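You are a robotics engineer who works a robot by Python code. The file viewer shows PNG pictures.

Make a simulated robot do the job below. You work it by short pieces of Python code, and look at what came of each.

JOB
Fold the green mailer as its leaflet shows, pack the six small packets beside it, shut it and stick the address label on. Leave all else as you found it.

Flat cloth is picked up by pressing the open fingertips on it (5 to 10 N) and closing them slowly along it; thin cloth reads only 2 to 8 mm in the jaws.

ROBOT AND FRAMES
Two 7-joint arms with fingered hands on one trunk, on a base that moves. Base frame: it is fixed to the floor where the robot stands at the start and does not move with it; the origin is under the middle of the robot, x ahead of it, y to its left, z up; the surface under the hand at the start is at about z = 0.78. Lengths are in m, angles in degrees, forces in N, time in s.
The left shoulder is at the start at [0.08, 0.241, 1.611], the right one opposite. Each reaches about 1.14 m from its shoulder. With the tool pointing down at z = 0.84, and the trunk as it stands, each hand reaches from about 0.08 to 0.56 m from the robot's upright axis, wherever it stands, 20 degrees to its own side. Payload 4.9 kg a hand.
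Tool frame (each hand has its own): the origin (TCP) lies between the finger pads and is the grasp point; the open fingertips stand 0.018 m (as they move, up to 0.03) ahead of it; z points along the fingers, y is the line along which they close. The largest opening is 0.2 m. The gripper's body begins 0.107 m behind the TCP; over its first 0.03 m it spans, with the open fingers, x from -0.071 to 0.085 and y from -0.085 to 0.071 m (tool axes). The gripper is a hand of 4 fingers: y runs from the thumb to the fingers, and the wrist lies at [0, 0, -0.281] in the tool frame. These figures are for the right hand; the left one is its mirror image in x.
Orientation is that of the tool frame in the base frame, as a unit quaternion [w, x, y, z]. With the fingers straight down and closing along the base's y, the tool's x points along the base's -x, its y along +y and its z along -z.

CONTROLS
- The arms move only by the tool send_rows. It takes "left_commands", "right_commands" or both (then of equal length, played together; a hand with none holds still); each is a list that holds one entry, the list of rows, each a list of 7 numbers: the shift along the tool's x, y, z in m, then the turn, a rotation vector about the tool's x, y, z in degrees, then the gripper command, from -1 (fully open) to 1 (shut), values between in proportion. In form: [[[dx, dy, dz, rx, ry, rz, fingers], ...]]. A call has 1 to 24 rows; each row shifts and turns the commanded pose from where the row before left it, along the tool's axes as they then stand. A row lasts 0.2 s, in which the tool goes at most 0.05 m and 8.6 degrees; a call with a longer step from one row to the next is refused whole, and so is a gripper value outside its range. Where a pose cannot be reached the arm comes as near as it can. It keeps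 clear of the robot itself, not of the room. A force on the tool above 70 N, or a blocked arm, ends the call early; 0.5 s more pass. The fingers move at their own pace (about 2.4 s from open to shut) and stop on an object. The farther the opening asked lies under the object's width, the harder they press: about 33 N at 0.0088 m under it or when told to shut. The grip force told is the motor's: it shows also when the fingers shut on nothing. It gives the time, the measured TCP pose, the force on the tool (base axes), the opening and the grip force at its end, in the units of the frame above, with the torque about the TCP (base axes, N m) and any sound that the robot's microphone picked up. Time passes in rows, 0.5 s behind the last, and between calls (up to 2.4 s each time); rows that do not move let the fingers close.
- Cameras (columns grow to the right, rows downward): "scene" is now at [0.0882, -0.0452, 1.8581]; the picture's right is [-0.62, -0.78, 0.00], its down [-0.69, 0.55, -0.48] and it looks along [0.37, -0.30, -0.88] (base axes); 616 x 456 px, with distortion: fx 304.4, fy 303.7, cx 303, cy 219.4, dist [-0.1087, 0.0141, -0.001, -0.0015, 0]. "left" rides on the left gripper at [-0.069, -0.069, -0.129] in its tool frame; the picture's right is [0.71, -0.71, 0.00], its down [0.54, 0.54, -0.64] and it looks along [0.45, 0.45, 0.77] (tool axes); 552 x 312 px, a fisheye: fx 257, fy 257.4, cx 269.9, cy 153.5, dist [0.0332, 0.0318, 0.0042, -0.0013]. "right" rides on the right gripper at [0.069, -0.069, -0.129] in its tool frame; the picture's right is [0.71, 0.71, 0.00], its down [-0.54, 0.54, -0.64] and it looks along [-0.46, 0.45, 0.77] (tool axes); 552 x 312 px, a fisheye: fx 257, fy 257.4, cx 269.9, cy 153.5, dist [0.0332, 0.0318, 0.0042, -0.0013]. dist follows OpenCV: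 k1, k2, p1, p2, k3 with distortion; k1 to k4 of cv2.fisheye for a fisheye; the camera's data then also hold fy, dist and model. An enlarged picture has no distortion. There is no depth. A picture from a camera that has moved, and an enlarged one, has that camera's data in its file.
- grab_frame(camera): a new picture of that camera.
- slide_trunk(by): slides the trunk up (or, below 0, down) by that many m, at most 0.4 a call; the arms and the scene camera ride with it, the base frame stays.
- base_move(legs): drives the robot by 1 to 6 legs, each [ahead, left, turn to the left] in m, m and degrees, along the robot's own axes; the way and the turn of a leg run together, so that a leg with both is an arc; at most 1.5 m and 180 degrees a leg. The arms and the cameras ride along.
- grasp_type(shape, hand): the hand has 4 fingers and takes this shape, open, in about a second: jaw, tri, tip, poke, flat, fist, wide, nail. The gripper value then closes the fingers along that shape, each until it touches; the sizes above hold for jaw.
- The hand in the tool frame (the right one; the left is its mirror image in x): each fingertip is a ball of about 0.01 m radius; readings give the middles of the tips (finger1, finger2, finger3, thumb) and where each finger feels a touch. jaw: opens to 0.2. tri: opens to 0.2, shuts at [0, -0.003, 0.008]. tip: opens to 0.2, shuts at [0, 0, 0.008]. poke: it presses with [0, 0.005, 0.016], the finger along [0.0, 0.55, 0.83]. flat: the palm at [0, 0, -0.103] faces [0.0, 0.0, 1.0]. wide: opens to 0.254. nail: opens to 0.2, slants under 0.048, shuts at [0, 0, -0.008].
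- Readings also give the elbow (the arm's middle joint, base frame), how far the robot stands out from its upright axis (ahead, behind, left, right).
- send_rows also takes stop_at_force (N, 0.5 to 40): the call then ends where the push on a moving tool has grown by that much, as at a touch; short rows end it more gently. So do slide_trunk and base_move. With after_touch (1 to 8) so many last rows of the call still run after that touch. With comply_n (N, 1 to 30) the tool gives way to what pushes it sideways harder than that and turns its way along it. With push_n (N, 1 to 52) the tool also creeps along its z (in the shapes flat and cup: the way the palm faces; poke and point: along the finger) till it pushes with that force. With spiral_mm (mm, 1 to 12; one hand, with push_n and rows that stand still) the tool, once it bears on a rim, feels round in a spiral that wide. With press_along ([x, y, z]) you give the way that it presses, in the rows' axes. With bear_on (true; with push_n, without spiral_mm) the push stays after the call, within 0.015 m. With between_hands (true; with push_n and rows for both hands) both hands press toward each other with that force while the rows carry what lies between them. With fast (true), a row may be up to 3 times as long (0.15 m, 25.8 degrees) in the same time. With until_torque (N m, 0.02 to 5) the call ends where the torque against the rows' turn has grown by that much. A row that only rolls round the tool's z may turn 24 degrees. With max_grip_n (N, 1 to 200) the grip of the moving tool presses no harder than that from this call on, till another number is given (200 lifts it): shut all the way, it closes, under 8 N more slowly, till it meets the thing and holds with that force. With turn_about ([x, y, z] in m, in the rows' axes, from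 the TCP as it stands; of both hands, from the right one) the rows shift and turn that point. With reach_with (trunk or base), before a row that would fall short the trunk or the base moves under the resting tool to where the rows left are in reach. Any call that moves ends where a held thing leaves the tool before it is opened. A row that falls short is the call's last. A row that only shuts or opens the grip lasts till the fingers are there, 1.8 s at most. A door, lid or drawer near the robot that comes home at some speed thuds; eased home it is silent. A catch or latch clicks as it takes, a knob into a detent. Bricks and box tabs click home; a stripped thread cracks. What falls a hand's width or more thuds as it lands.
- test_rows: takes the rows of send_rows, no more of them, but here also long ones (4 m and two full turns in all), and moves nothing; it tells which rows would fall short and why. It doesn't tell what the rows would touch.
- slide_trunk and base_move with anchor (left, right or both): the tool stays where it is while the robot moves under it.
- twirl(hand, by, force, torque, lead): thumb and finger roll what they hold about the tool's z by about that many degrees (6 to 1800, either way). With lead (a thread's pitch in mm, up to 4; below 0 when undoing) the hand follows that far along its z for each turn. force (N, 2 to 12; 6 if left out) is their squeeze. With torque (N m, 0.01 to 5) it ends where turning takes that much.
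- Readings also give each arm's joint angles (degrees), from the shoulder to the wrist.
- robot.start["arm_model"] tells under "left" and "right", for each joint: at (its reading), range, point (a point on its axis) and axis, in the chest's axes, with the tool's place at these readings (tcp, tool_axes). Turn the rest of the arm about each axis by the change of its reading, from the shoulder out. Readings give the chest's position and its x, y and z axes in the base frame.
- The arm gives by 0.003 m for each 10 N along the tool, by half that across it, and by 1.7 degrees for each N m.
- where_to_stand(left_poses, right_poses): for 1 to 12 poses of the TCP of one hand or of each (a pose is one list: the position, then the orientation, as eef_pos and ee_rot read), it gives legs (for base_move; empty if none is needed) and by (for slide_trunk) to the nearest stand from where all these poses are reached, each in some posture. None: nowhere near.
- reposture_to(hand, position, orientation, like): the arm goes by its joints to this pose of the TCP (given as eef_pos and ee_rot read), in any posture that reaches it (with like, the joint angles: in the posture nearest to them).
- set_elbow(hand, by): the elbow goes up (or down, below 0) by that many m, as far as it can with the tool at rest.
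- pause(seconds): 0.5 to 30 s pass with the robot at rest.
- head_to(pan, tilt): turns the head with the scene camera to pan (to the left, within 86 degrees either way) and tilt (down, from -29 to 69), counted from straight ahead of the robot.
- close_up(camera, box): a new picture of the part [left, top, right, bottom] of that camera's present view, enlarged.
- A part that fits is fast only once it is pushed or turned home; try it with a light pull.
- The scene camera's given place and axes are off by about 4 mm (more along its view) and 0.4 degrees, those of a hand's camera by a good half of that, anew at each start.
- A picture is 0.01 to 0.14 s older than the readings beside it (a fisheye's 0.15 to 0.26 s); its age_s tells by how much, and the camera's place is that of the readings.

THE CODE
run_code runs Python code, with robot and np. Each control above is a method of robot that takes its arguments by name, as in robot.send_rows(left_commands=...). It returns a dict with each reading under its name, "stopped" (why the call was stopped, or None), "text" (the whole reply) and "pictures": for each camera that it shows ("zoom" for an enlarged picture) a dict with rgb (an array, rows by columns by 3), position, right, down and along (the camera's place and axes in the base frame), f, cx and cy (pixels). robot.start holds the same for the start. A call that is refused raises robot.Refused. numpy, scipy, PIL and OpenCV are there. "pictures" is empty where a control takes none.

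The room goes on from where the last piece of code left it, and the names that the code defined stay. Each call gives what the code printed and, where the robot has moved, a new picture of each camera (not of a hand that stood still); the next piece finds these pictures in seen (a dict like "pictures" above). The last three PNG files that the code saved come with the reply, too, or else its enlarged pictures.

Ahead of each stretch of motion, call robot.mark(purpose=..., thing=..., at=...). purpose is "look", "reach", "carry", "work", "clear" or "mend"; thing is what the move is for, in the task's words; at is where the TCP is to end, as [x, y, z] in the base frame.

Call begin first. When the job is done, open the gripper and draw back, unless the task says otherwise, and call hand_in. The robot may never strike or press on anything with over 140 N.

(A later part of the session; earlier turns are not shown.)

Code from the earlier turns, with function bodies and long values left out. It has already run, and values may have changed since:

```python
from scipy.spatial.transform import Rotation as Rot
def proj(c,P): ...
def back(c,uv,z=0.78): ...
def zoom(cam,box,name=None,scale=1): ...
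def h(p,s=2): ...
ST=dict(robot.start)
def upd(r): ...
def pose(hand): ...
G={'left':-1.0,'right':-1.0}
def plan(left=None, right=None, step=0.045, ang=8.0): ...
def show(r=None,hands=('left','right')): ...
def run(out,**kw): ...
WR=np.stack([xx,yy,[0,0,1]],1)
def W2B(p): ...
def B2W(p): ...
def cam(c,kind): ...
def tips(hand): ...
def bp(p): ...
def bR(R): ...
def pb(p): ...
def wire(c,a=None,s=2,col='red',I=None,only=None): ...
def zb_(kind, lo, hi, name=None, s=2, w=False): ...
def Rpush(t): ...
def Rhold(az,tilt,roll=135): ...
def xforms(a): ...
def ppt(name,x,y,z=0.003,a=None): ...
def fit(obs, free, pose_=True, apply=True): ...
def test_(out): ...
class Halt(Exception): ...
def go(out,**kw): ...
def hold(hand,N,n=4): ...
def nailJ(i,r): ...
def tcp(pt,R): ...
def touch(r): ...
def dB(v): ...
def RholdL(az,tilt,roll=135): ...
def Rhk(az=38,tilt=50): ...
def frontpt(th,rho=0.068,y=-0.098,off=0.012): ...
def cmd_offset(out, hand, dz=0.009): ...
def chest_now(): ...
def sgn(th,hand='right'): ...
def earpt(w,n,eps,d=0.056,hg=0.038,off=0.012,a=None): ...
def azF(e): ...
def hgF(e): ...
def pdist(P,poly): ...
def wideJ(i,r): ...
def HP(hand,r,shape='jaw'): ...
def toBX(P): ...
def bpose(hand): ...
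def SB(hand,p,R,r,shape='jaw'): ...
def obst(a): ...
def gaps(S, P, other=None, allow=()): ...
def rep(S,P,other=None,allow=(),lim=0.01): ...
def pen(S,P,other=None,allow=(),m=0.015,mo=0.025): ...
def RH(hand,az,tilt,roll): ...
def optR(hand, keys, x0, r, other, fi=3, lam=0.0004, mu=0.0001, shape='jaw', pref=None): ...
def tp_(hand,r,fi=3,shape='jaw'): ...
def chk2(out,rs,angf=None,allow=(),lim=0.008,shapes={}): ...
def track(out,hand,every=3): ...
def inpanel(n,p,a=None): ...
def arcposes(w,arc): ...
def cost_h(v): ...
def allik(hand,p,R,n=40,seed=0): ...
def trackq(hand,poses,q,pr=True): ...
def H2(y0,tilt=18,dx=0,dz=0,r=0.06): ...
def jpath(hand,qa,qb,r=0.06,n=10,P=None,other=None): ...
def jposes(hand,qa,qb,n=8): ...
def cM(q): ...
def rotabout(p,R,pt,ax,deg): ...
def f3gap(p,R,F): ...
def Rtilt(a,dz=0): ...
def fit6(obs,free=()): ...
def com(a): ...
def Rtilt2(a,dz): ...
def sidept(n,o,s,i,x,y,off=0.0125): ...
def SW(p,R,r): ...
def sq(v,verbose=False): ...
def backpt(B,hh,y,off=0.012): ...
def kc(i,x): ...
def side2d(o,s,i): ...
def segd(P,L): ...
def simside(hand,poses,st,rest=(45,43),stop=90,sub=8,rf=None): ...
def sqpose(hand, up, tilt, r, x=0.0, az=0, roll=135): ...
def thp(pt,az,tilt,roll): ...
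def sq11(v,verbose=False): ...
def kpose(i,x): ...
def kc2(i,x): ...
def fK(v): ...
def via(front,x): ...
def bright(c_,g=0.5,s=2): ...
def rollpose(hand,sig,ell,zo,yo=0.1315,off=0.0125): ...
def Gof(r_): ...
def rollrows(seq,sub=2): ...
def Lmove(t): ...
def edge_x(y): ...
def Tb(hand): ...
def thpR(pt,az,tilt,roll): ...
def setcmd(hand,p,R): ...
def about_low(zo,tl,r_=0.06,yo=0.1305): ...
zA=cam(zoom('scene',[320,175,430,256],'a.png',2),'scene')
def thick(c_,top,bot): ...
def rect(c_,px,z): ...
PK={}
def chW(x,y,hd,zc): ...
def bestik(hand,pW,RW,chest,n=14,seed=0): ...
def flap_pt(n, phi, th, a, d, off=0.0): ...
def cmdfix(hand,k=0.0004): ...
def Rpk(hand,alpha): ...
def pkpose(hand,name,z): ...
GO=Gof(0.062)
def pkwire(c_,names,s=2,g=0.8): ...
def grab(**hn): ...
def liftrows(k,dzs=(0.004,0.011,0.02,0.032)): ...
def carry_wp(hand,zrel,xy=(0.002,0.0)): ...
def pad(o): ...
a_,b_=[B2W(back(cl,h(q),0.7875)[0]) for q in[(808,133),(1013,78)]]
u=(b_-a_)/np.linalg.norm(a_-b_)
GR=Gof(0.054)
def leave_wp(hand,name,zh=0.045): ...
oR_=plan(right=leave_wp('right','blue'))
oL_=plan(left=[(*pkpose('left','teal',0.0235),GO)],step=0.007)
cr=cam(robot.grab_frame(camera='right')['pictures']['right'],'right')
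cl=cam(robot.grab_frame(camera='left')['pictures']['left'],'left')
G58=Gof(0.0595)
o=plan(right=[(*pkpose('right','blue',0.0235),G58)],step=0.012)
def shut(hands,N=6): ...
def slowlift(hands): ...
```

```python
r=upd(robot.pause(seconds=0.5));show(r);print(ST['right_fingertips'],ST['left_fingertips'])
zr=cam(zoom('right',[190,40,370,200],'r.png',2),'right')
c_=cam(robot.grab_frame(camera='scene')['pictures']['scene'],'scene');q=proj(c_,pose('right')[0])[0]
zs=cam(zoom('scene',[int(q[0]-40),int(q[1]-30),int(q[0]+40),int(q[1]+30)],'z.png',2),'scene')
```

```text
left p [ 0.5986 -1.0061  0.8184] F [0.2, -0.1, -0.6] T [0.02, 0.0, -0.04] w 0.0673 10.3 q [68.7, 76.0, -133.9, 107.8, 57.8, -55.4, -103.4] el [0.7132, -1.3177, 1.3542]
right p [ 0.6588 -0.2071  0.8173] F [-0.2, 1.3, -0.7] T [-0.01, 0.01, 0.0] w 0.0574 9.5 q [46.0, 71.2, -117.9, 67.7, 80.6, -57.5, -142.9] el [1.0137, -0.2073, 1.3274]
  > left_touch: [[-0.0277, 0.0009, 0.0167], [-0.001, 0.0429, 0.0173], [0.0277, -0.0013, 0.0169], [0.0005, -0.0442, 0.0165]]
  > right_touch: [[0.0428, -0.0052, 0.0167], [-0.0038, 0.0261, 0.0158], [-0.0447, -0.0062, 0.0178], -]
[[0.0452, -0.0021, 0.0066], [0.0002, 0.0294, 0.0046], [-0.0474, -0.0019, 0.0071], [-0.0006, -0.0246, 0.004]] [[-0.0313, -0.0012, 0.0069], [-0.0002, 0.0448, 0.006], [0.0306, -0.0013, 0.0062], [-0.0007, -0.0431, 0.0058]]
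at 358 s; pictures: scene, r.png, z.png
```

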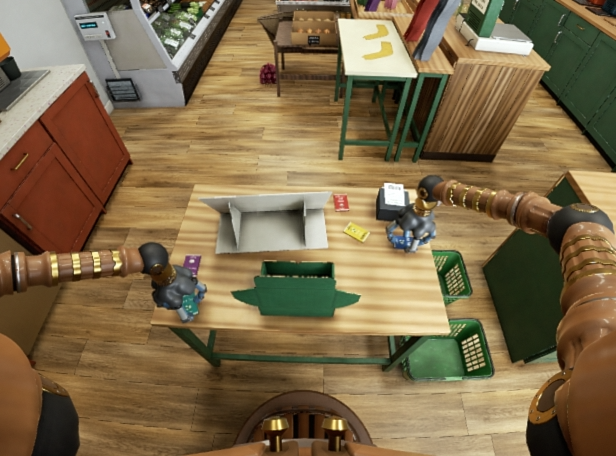

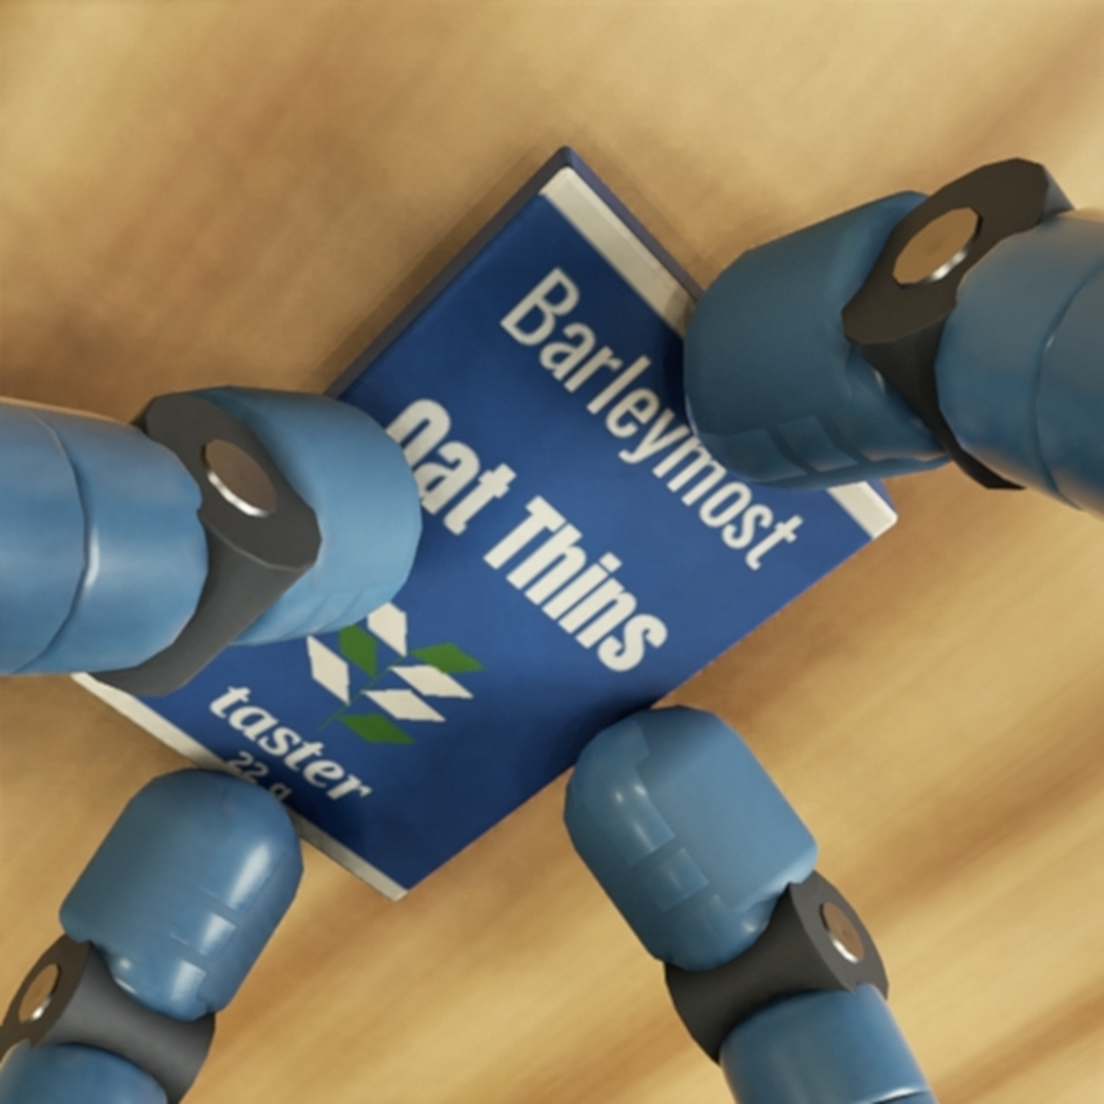

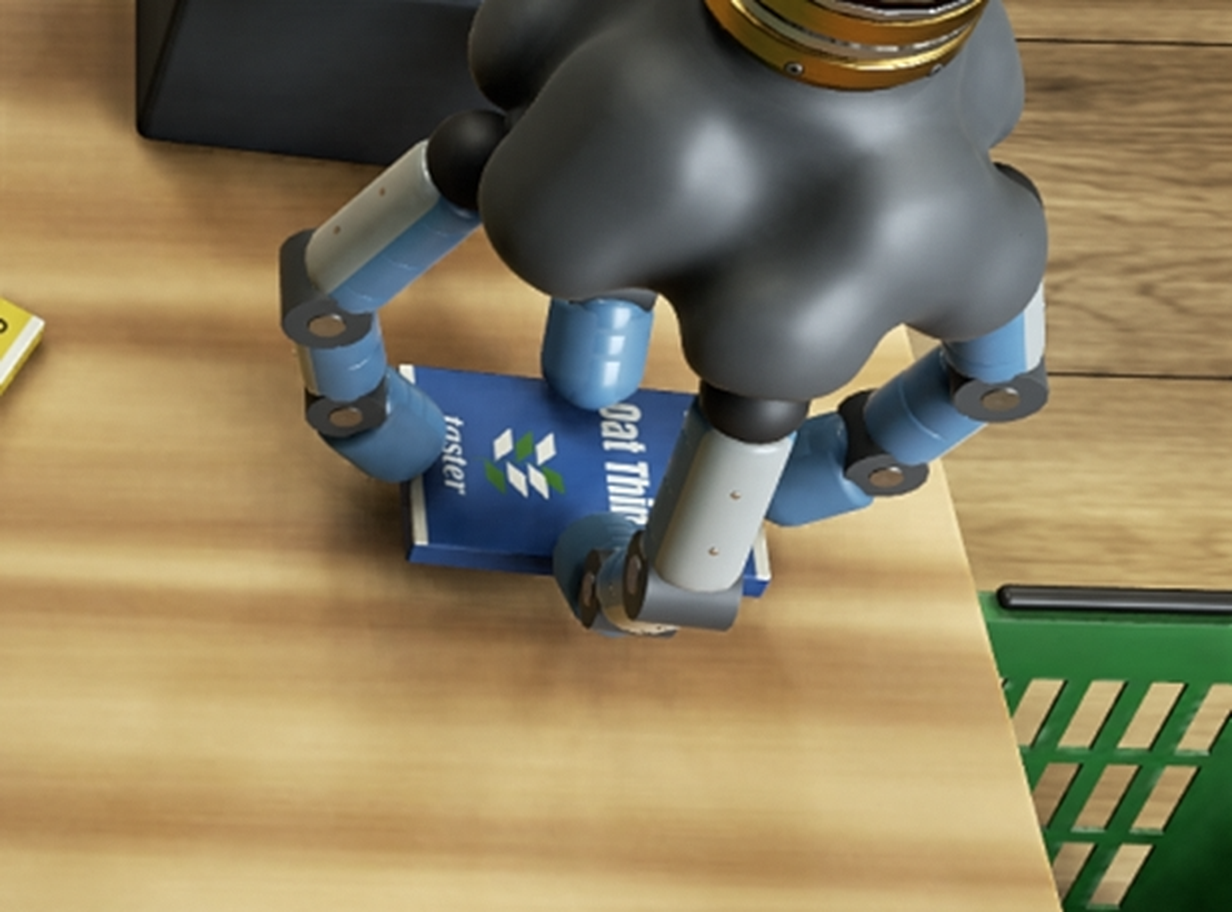

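```python
w=carry_wp('right',0.0375)
w[0]=(pose('right')[0]+WR@np.array([-0.01,0.004,0.018]),pose('right')[1],1.0,0.009)
oR_=plan(right=w,ang=6);wl=carry_wp('left',0.044);wl[2]=(*tcp((0.014,0.215,0.125),RholdL(0,0,135)),1.0,0.02);oL_=plan(left=[(*x[:3],0.02) for x in wl[:3]],ang=5)
n=len(oR_['right']);oL_['left']=[(*pose('left'),1.0)]*max(0,n-len(oL_['left'])-2)+oL_['left']
o=pad({**oR_,**oL_});print(len(o['right']));chk2(o,{'left':0.046,'right':0.046},lim=0.006)
robot.mark(purpose='carry',thing='blue packet',at=o['right'][-1][0].tolist())
r=go(o)
print(pb(tips('right')).round(4),ST['right_fingertips'])
cr=cam(robot.grab_frame(camera='right')['pictures']['right'],'right');bright(cr,0.6).save('r.png')
```

```text
25
right err mm [ 1.3 -0.6  0.3] deg 0.33
left err mm [ 1.2 -0.8 -1.2] deg 0.2
right p [ 0.6849 -0.6519  0.8178] F [0.3, -1.0, 0.9] T [0.05, -0.03, 0.01] w 0.0575 10.4 q [23.7, 59.7, -113.2, 93.8, 56.0, -72.1, -51.5] el [0.9131, -0.335, 1.2486]
left p [ 0.5896 -0.8452  0.9038] F [-0.1, -0.6, 0.5] T [0.04, 0.02, -0.02] w 0.0672 9.9 q [55.6, 72.0, -117.9, 110.7, 61.8, -72.0, -72.2] el [0.6578, -1.2313, 1.3338]
  > left_touch: [[-0.0277, -0.0001, 0.0171], [-0.0012, 0.0427, 0.0166], [0.0275, -0.0003, 0.0169], [-0.0005, -0.0446, 0.0168]]
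  > right_touch: [[0.0416, -0.0033, 0.0178], [-0.0046, 0.0256, 0.0154], [-0.0452, -0.0059, 0.0182], -]
[[-0.03   -0.0334  0.0311]
 [-0.0195  0.0196  0.0324]
 [ 0.0355  0.0322  0.0309]
 [ 0.0183 -0.0169  0.0339]] [[0.0452, -0.0021, 0.0066], [0.0004, 0.028, 0.0053], [-0.0474, -0.0019, 0.0071], [-0.0006, -0.0246, 0.004]]
at 364 s; pictures: scene, right, left, r.png
```

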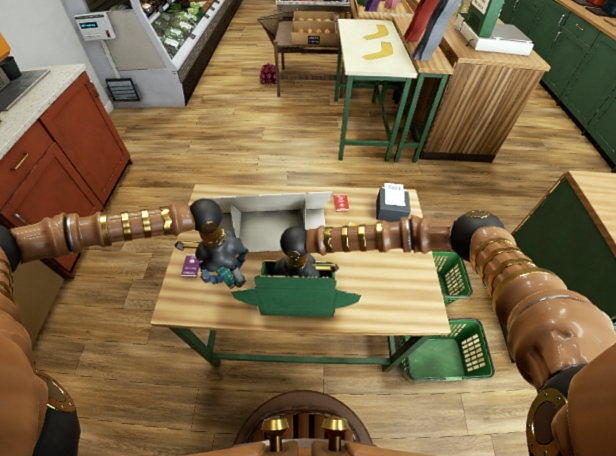

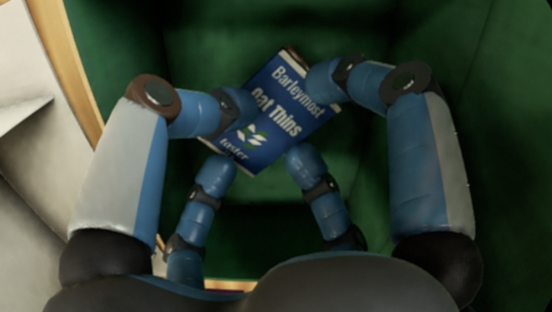

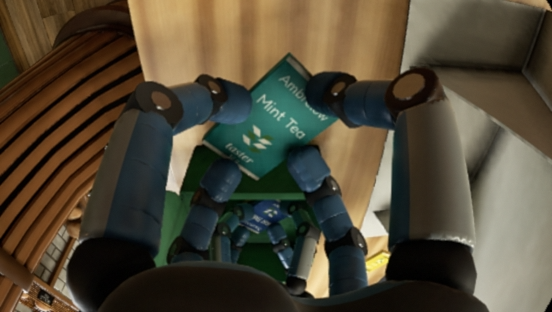

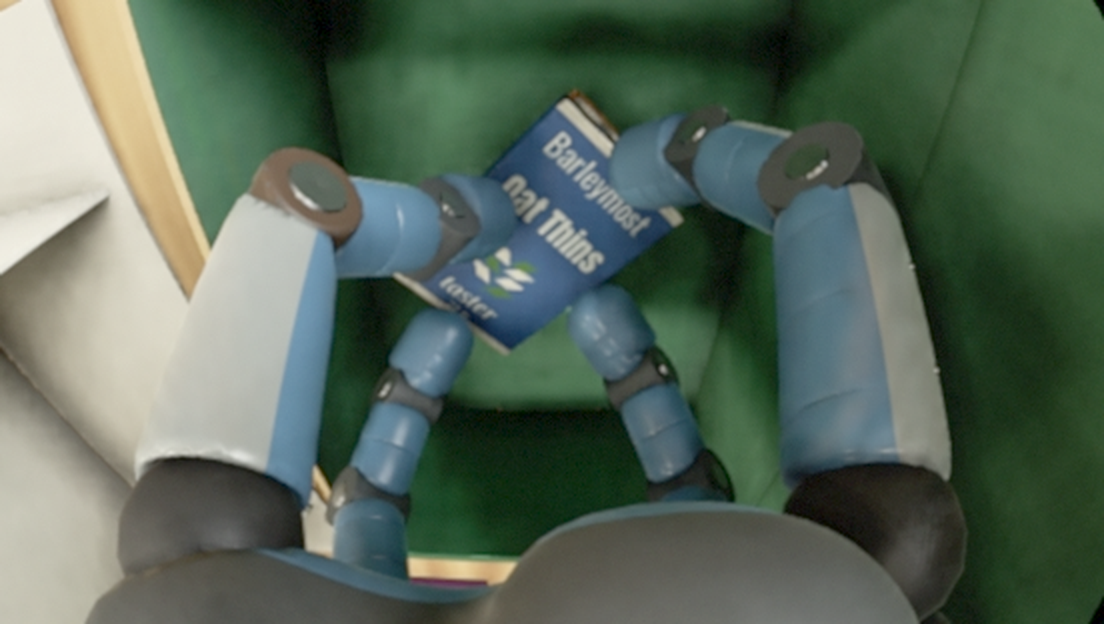

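```python
w=leave_wp('right','yellow');w[6]=(*tcp((0.06,-0.2,0.12),Rhold(0,0,135)),GO)
oR_=plan(right=w);oL_=plan(left=carry_wp('left',0.044)[3:])
k0=next(i for i,x in enumerate(oR_['right']) if pb(x[0])[1]<-0.02)
oL_['left']=[(*pose('left'),1.0)]*(k0+1)+oL_['left']
o=pad({**oR_,**oL_});print(len(o['right']),k0);chk2(o,{'left':0.046,'right':0.058},lim=0.012)
robot.mark(purpose='carry',thing='teal packet (right hand goes for the yellow one)',at=o['left'][-1][0].tolist())
r=go(o)
print(pb(tips('left')).round(4),ST['left_fingertips'])
cr=cam(robot.grab_frame(camera='right')['pictures']['right'],'right');pkwire(cr,['yellow','red']).save('r.png')
cl=cam(robot.grab_frame(camera='left')['pictures']['left'],'left');bright(cl,0.6).save('l.png')
zP=cam(zoom('scene',[165,240,225,285],'z.png',2),'scene')
```

```text
18 4
0 [('right', {'F': (8, 'f3'), 'B': (8, 'f1'), 'lid': (7, 'f1')}), ('left', {})]
1 [('right', {'F': (8, 'f3'), 'B': (8, 'f1'), 'lid': (7, 'f1')}), ('left', {})]
2 [('right', {'lid': (7, 'f1')}), ('left', {})]
3 [('right', {'lid': (10, 'f1')}), ('left', {})]
right err mm [-1.3  0.4 -2. ] deg 0.58
left err mm [-0.6  1.7  0.9] deg 0.26
right p [ 0.5335 -0.3509  0.823 ] F [-0.1, 0.4, 0.8] T [-0.01, 0.0, 0.0] w 0.1035 0.0 q [25.9, 66.3, -106.5, 55.0, 78.6, -63.7, -109.5] el [0.9007, -0.3046, 1.2991]
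left p [ 0.683  -0.6496  0.8249] F [1.4, -1.1, 4.1] T [-0.05, 0.03, 0.03] w 0.0672 10.0 q [29.4, 59.6, -113.6, 96.9, 55.2, -73.8, -57.2] el [0.6496, -1.0379, 1.2495]
  > left_touch: [[-0.0283, -0.0019, 0.0165], [-0.0012, 0.0431, 0.0168], [0.0278, -0.0013, 0.0171], [-0.0007, -0.0445, 0.0172]]
[[-0.0172  0.0206  0.0376]
 [-0.0286 -0.0328  0.0388]
 [ 0.0257 -0.022   0.0386]
 [ 0.0331  0.0297  0.0392]] [[-0.0299, -0.0011, 0.0074], [-0.0002, 0.0448, 0.006], [0.0306, -0.0013, 0.0062], [-0.0007, -0.0431, 0.0058]]
at 369 s; pictures: scene, right, left, r.png, l.png, z.png
```

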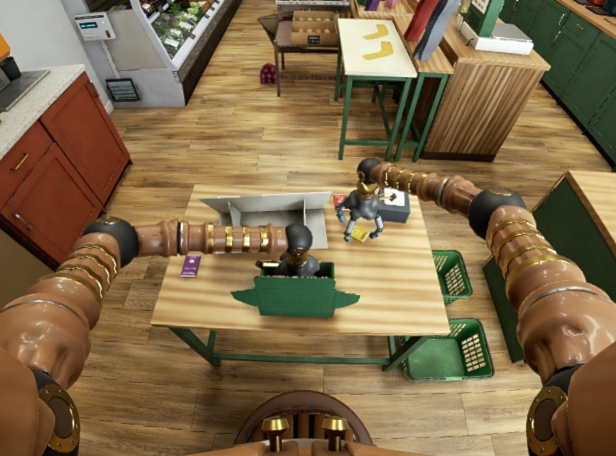

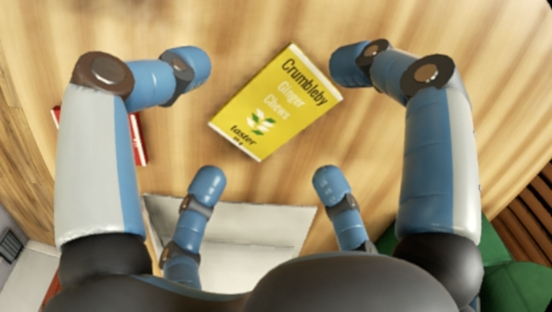

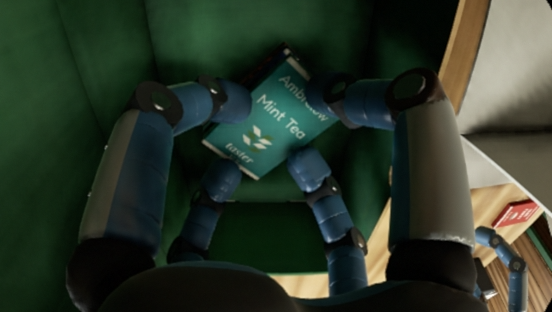

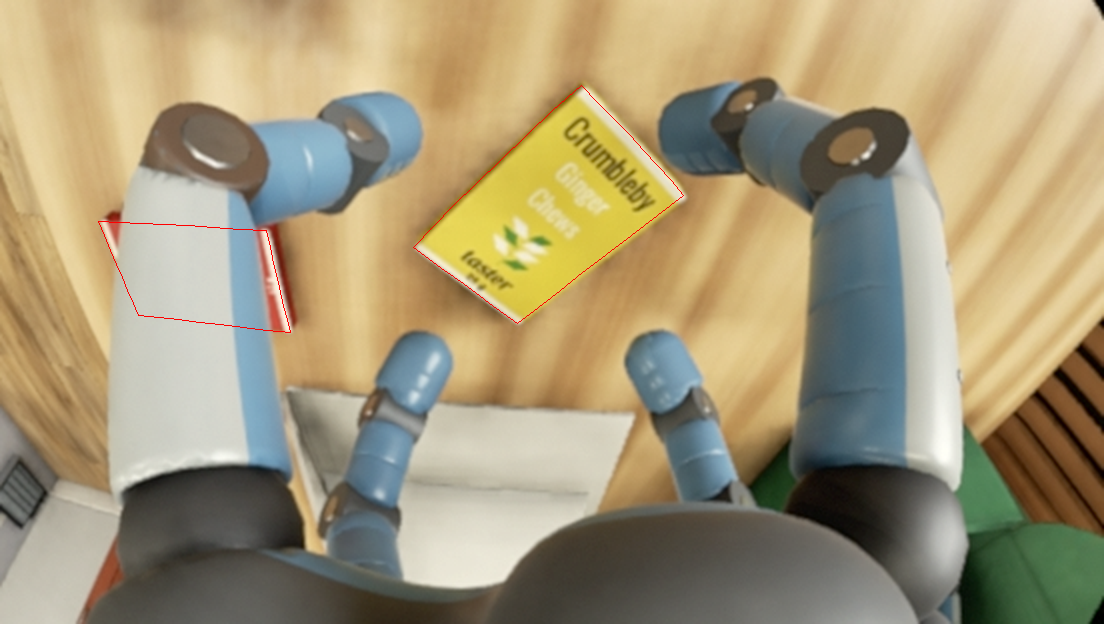

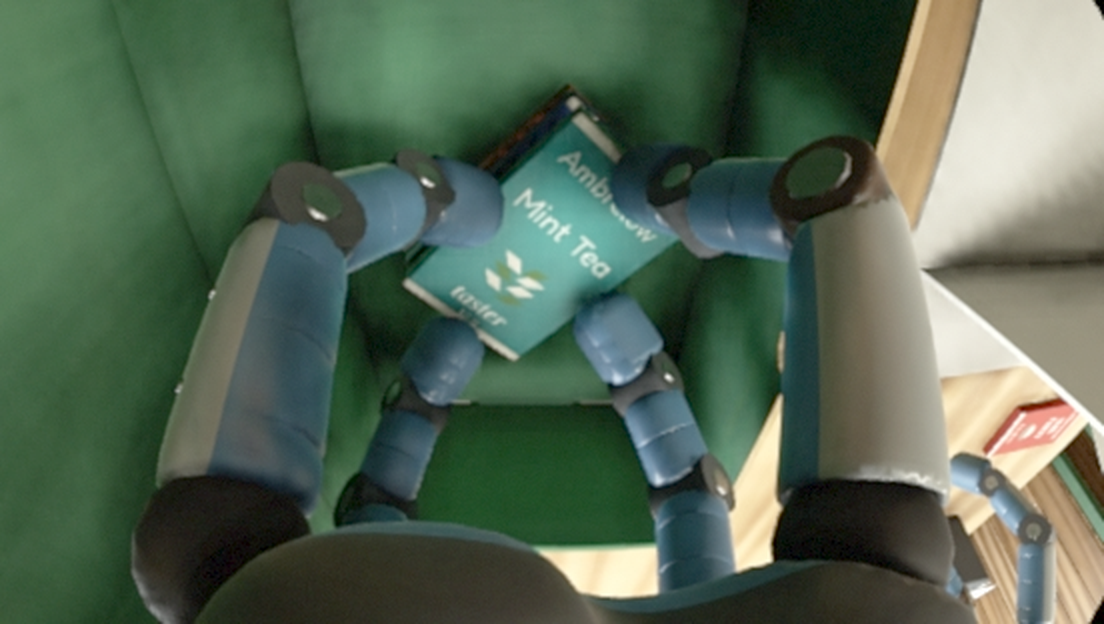

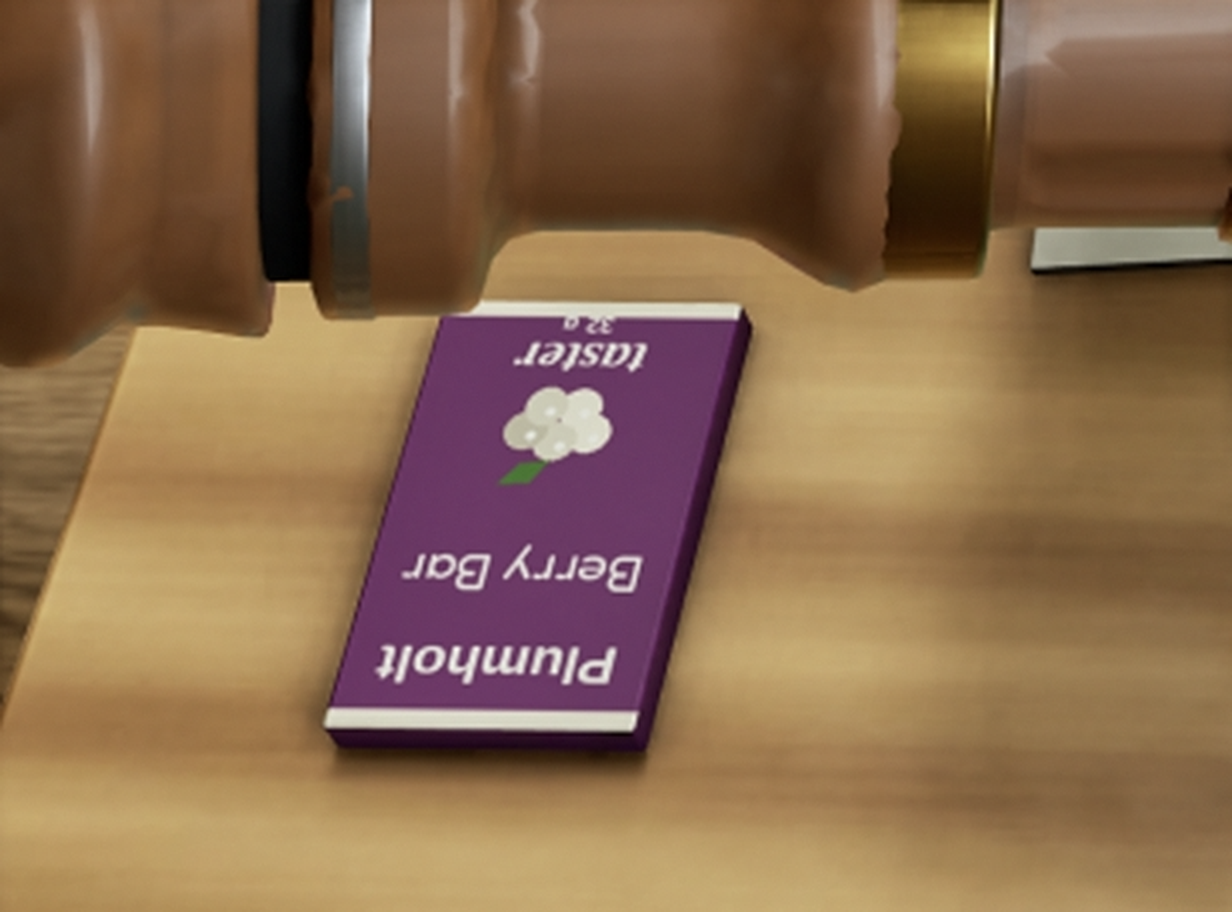

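```python
PK['purple']=rect(zP,[(445,300),(742,305),(636,731),(323,728)],0.0075)
PK['yellow']=rect(cr,[(584,85),(686,195),(520,323),(415,247)],0.0075)
cmdfix('left')
w=leave_wp('left','purple',0.04);w[6]=(*tcp((0.015,0.22,0.12),RholdL(12,0,135)),GO)
w.insert(7,(W2B([0.06,0.345,0.10]),Rpk('left',6),GO))
oL_=plan(left=w);oR_=plan(right=[(*pkpose('right','yellow',0.0235),G58)],step=0.004)
n=len(oL_['left']);oR_['right']=[(*pose('right'),GO)]*(n-len(oR_['right']))+oR_['right']
o=pad({**oR_,**oL_});print(len(o['right']));chk2(o,{'left':0.058,'right':0.06},lim=0.012)
robot.mark(purpose='reach',thing='purple and yellow packets',at=o['left'][-1][0].tolist())
r=go(o)
cr=cam(robot.grab_frame(camera='right')['pictures']['right'],'right');pkwire(cr,['yellow']).save('r.png')
cl=cam(robot.grab_frame(camera='left')['pictures']['left'],'left');pkwire(cl,['purple']).save('l.png')
```

```text
[0.108  0.3945 0.0075] sides [0.0558 0.0874 0.0559 0.0879] long axis -1.4
[ 0.2462 -0.2192  0.0075] sides [0.0553 0.0868 0.0556 0.087 ] long axis 53.6
17
0 [('right', {}), ('left', {'F': (8, 'f3'), 'lid': (10, 'f1')})]
1 [('right', {}), ('left', {'F': (8, 'f3'), 'lid': (10, 'f1')})]
2 [('right', {}), ('left', {'lid': (10, 'f1')})]
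3 [('right', {}), ('left', {'lid': (10, 'f1')})]
9 [('right', {}), ('left', {'dL': (11, 'f2')})]
14 [('right', {'table': (12, 'th')}), ('left', {})]
15 [('right', {'table': (8, 'th')}), ('left', {})]
16 [('right', {'table': (4, 'f1')}), ('left', {})]
right err mm [ 0.5  0.8 -1.7] deg 0.41
left err mm [ 1.3 -2.4  1.3] deg 0.55
right p [ 0.5362 -0.3506  0.8018] F [0.8, 1.3, -0.4] T [-0.03, 0.02, 0.01] w 0.098 0.0 q [25.7, 64.7, -106.7, 53.6, 77.2, -61.9, -109.7] el [0.9064, -0.3128, 1.2864]
left p [ 0.4478 -0.9766  0.8213] F [0.4, -0.2, 0.3] T [0.02, -0.02, -0.01] w 0.1038 0.1 q [56.6, 75.3, -124.9, 85.0, 75.6, -54.8, -142.5] el [0.6592, -1.245, 1.3531]
at 374 s; pictures: scene, right, left, r.png, l.png
```

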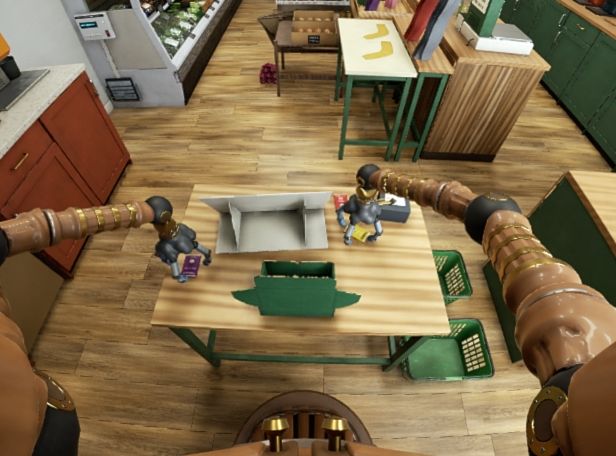

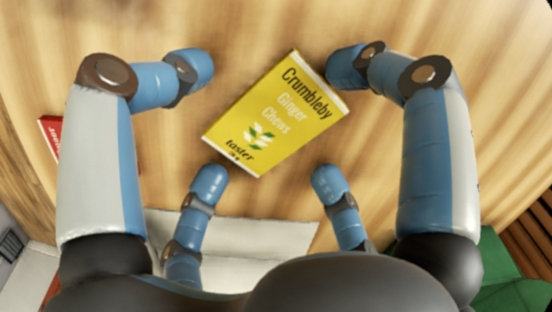

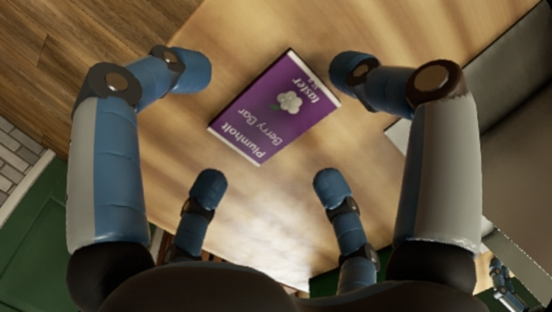

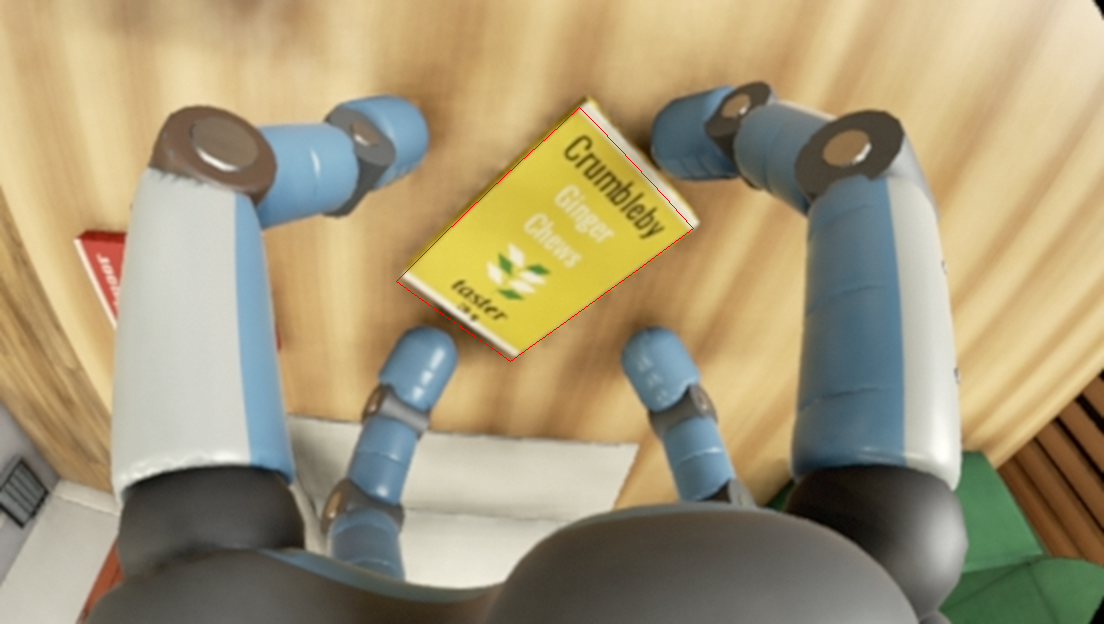

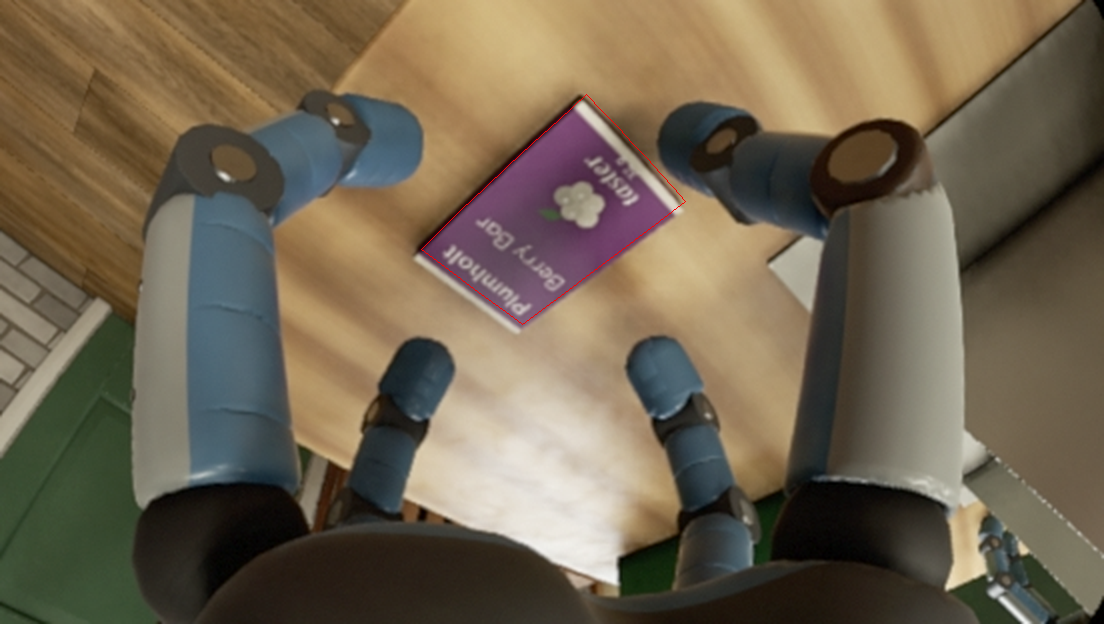

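```python
PK['purple']=rect(cl,[(581,99),(682,209),(519,334),(415,258)],0.0075)
PK['purple']=(PK['purple'][0]+[0.001,0,0],PK['purple'][1])
PK['yellow']=rect(cr,[(587,99),(699,223),(515,358),(402,278)],0.0075)
o=plan(left=[(*pkpose('left','purple',0.0235),G58)],right=[(*pkpose('right','yellow',0.0222),G58)],step=0.01);r=go(o)
shut(('left','right'))
robot.mark(purpose='carry',thing='purple and yellow packets',at=bp((0.002,0,0.054)).tolist())
r=slowlift(('left','right'))
```

```text
[0.104  0.3934 0.0075] sides [0.057  0.0893 0.0578 0.0898] long axis -0.7
[ 0.2447 -0.2216  0.0075] sides [0.0553 0.0871 0.0549 0.0874] long axis 54.1
left err mm [ 0.1  0.7 -2.5] deg 0.42
right err mm [-2.4 -2.7  0.9] deg 0.31
left p [ 0.4497 -0.9735  0.801 ] F [-0.8, -0.5, -0.4] T [0.01, 0.02, 0.0] w 0.0982 0.2 q [56.0, 73.4, -125.4, 83.0, 74.3, -53.7, -142.7] el [0.6588, -1.2355, 1.3377]
right p [ 0.5356 -0.3525  0.8031] F [-0.6, 0.0, 0.1] T [0.0, -0.01, 0.0] w 0.098 0.1 q [25.5, 64.7, -106.4, 53.1, 77.7, -62.4, -110.2] el [0.9019, -0.3125, 1.2862]
left err mm [ 0.4  0.4 -1.2] deg 0.16
right err mm [-0.1  1.2 -3.6] deg 0.54
left p [ 0.4501 -0.9731  0.7998] F [1.1, 0.2, 5.8] T [-0.07, -0.12, -0.01] w 0.0771 0.1 q [55.7, 73.0, -125.3, 82.4, 74.5, -53.8, -143.0] el [0.6612, -1.2342, 1.3361]
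right p [ 0.5355 -0.3513  0.7995] F [-1.9, 0.3, 5.4] T [0.06, 0.1, -0.01] w 0.0674 0.0 q [25.1, 64.2, -106.1, 52.1, 77.6, -62.0, -111.3] el [0.9016, -0.3164, 1.2824]
  > left_touch: [-, [0.0002, 0.0519, 0.0171], -, [-0.0014, -0.0482, 0.0159]]
  > right_touch: [[0.0497, -0.0004, 0.017], -, [-0.0495, 0.0, 0.0174], [0.0012, -0.0406, 0.0207]]
left [0.105  0.3922 0.0198] [[-0.0451, 0.0001, 0.0081], [0.0, 0.0552, 0.0072], [0.043, -0.0006, 0.0083], [-0.0002, -0.0495, 0.0095]]
right [ 0.2465 -0.2192  0.0195] [[0.052, 0.0004, 0.008], [-0.0001, 0.0433, 0.0086], [-0.0536, -0.0002, 0.0078], [-0.0003, -0.0388, 0.009]]
left err mm [ 0.4 -1.  -2.5] deg 0.36
right err mm [ 0.6 -1.4 -2.7] deg 0.38
left p [ 0.4505 -0.9741  0.8173] F [-0.3, 0.1, -0.7] T [0.0, -0.04, -0.02] w 0.0654 9.5 q [56.9, 74.6, -124.8, 85.2, 74.3, -54.6, -142.0] el [0.6594, -1.242, 1.3449]
right p [ 0.5361 -0.3527  0.8168] F [-0.2, 0.0, -0.3] T [0.01, 0.02, 0.0] w 0.0551 10.0 q [26.6, 65.4, -106.0, 55.6, 77.0, -63.6, -109.6] el [0.908, -0.3059, 1.2935]
  > left_touch: [[-0.0294, 0.0013, 0.017], [-0.0009, 0.0451, 0.017], [0.0268, -0.0014, 0.0171], [-0.0008, -0.0434, 0.0165]]
  > right_touch: [[0.044, -0.0004, 0.0178], [0.0003, 0.0279, 0.0166], [-0.0446, -0.0003, 0.0177], [0.0002, -0.0282, 0.0166]]
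left [0.1043 0.393  0.0373] [[-0.0339, -0.0002, 0.0074], [0.0001, 0.0457, 0.0064], [0.0286, -0.0014, 0.0069], [-0.0008, -0.0416, 0.0063]]
right [ 0.2454 -0.2181  0.0368] [[0.0461, -0.0002, 0.0069], [0.0003, 0.0315, 0.0058], [-0.0448, -0.0007, 0.0071], [0.0002, -0.0266, 0.0064]]
at 380 s; pictures: scene, right, left
```

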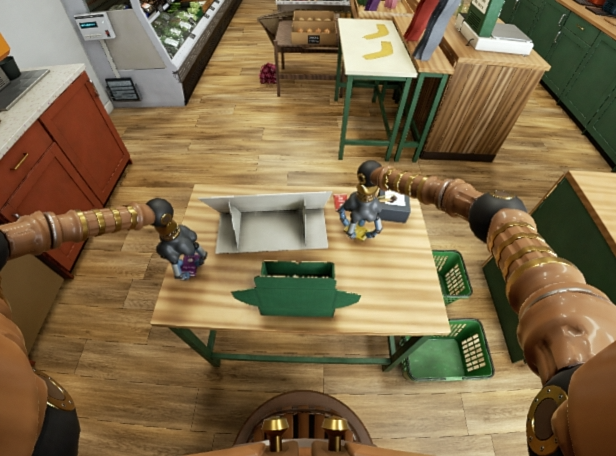

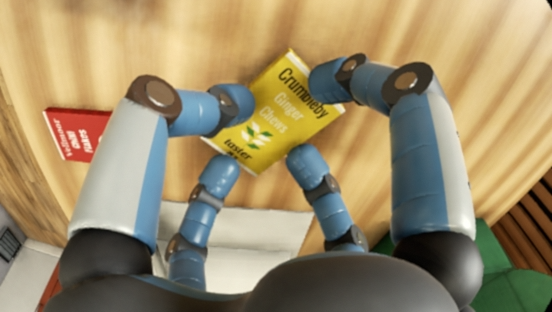

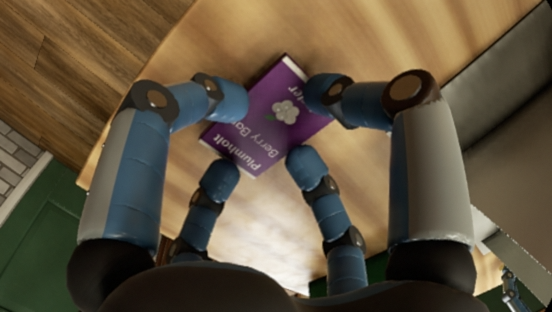

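```python
R0R=Rhold(0,0,135);R0L=RholdL(0,0,135)
w=carry_wp('right',0.0545);p,R=pose('right')
w=[(p+WR@np.array([-0.012,0.002,0.02]),R,1.0,0.012),(*tcp((0.14,-0.19,0.11),Rhold(5,0,135)),1.0,0.035),(*tcp((0.045,-0.10,0.131),R0R),1.0,0.04)]+w[4:]
oR_=plan(right=w);p,R=pose('left')
oL_=plan(left=[(p+WR@np.array([-0.008,-0.004,0.018]),R,1.0,0.011),(W2B([0.055,0.34,0.095]),Rpk('left',14),1.0,0.02),(*tcp((0.014,0.215,0.125),R0L),1.0,0.02)],ang=5)
n=len(oR_['right']);oL_['left']=[(*pose('left'),1.0)]*max(0,n-len(oL_['left'])-1)+oL_['left']
o=pad({**oR_,**oL_});print(len(o['right']));chk2(o,{'left':0.046,'right':0.046},lim=0.012)
robot.mark(purpose='carry',thing='yellow packet',at=o['right'][-1][0].tolist())
r=go(o)
print(pb(tips('right')).round(4),ST['right_fingertips'])
cr=cam(robot.grab_frame(camera='right')['pictures']['right'],'right');bright(cr,0.6).save('r.png')
```

```text
19
right err mm [1.1 1.7 0.8] deg 0.38
left err mm [-0.2  1.3 -2.3] deg 0.43
right p [ 0.6847 -0.6496  0.8353] F [-0.8, 0.8, 0.8] T [0.09, -0.04, -0.01] w 0.0551 10.2 q [24.3, 61.4, -113.0, 96.0, 57.2, -73.0, -51.1] el [0.9082, -0.3282, 1.2585]
left p [ 0.5882 -0.8431  0.9027] F [0.5, 0.5, -0.6] T [0.02, -0.01, 0.0] w 0.0627 10.1 q [54.8, 72.0, -117.7, 110.3, 62.1, -72.4, -72.1] el [0.6558, -1.2264, 1.334]
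  > left_touch: [[-0.0298, 0.004, 0.0164], -, [0.0265, 0.002, 0.0173], [-0.0012, -0.0412, 0.0175]]
  > right_touch: [[0.0447, -0.0013, 0.0185], [0.0024, 0.0281, 0.0169], [-0.0436, -0.0019, 0.0177], [-0.0001, -0.0279, 0.0172]]
[[-0.0306 -0.0349  0.0482]
 [-0.021   0.02    0.0494]
 [ 0.0337  0.0294  0.0484]
 [ 0.0204 -0.0208  0.049 ]] [[0.0461, -0.0002, 0.0069], [0.0003, 0.0315, 0.0058], [-0.0448, -0.0007, 0.0071], [0.0002, -0.0266, 0.0064]]
at 384 s; pictures: scene, right, left, r.png
```

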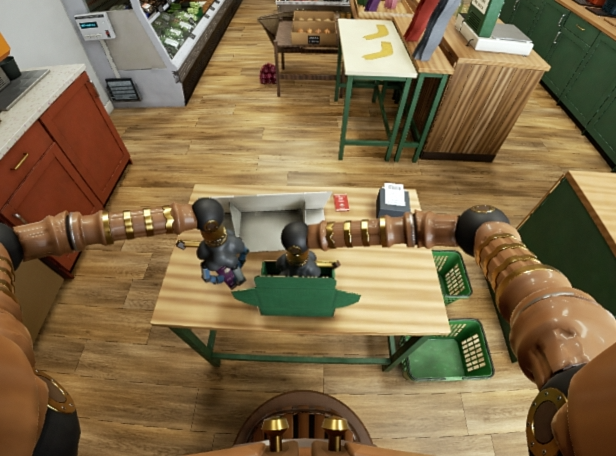

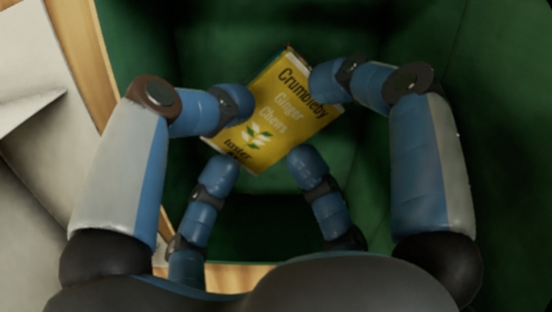

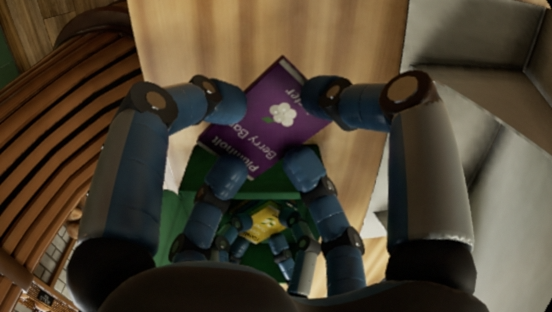

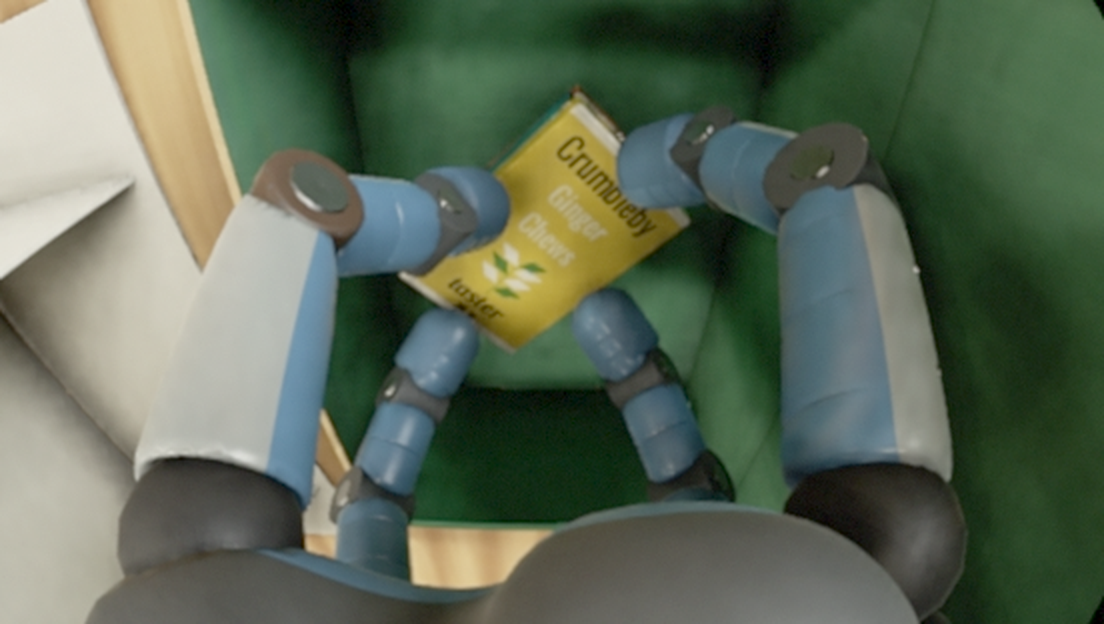

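```python
im=robot.grab_frame(camera='left')['pictures']['left']['rgb'];print(im[118:124,262:268].mean((0,1)))
assert im[118:124,262:268,0].mean()>im[118:124,262:268,1].mean()+10 and im[118:124,262:268,2].mean()>im[118:124,262:268,1].mean()
w=leave_wp('right',None)+[(*tcp((0.06,-0.19,0.135),R0R),GO),(W2B([0.19,-0.23,0.17]),Rpk('right',25),GO)]
oR_=plan(right=w);wl=carry_wp('left',0.0645)[3:];wl[0]=(*tcp((0.012,0.08,0.134),R0L),1.0,0.03);oL_=plan(left=wl)
k0=next(i for i,x in enumerate(oR_['right']) if pb(x[0])[1]<-0.02)
oL_['left']=[(*pose('left'),1.0)]*(k0)+oL_['left']
o=pad({**oR_,**oL_});print(len(o['right']),k0);chk2(o,{'left':0.046,'right':0.058},lim=0.02)
robot.mark(purpose='carry',thing='purple packet',at=o['left'][-1][0].tolist())
r=go(o)
print(pb(tips('left')).round(4),ST['left_fingertips'])
cl=cam(robot.grab_frame(camera='left')['pictures']['left'],'left');bright(cl,0.6).save('l.png')
```

```text
[69.3056 63.9722 57.7222]
Traceback (most recent call last):
  File "code190", line 2, in <module>
    assert im[118:124,262:268,0].mean()>im[118:124,262:268,1].mean()+10 and im[118:124,262:268,2].mean()>im[118:124,262:268,1].mean()
           ^^^^^^^^^^^^^^^^^^^^^^^^^^^^^^^^^^^^^^^^^^^^^^^^^^^^^^^^^^^^^^^^^^^^^^^^^^^^^^^^^^^^^^^^^^^^^^^^^^^^^^^^^^^^^^^^^^^^^^^^^^
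AssertionError
at 384 s; pictures: none, as the robot has not moved
```

```python
cl=cam(robot.grab_frame(camera='left')['pictures']['left'],'left');bright(cl,0.6).save('l.png')
z=zb_('scene',(-0.1,-0.05,0),(0.15,0.35,0.16),'z.png')
```

```text
at 384 s; pictures: l.png, z.png
```

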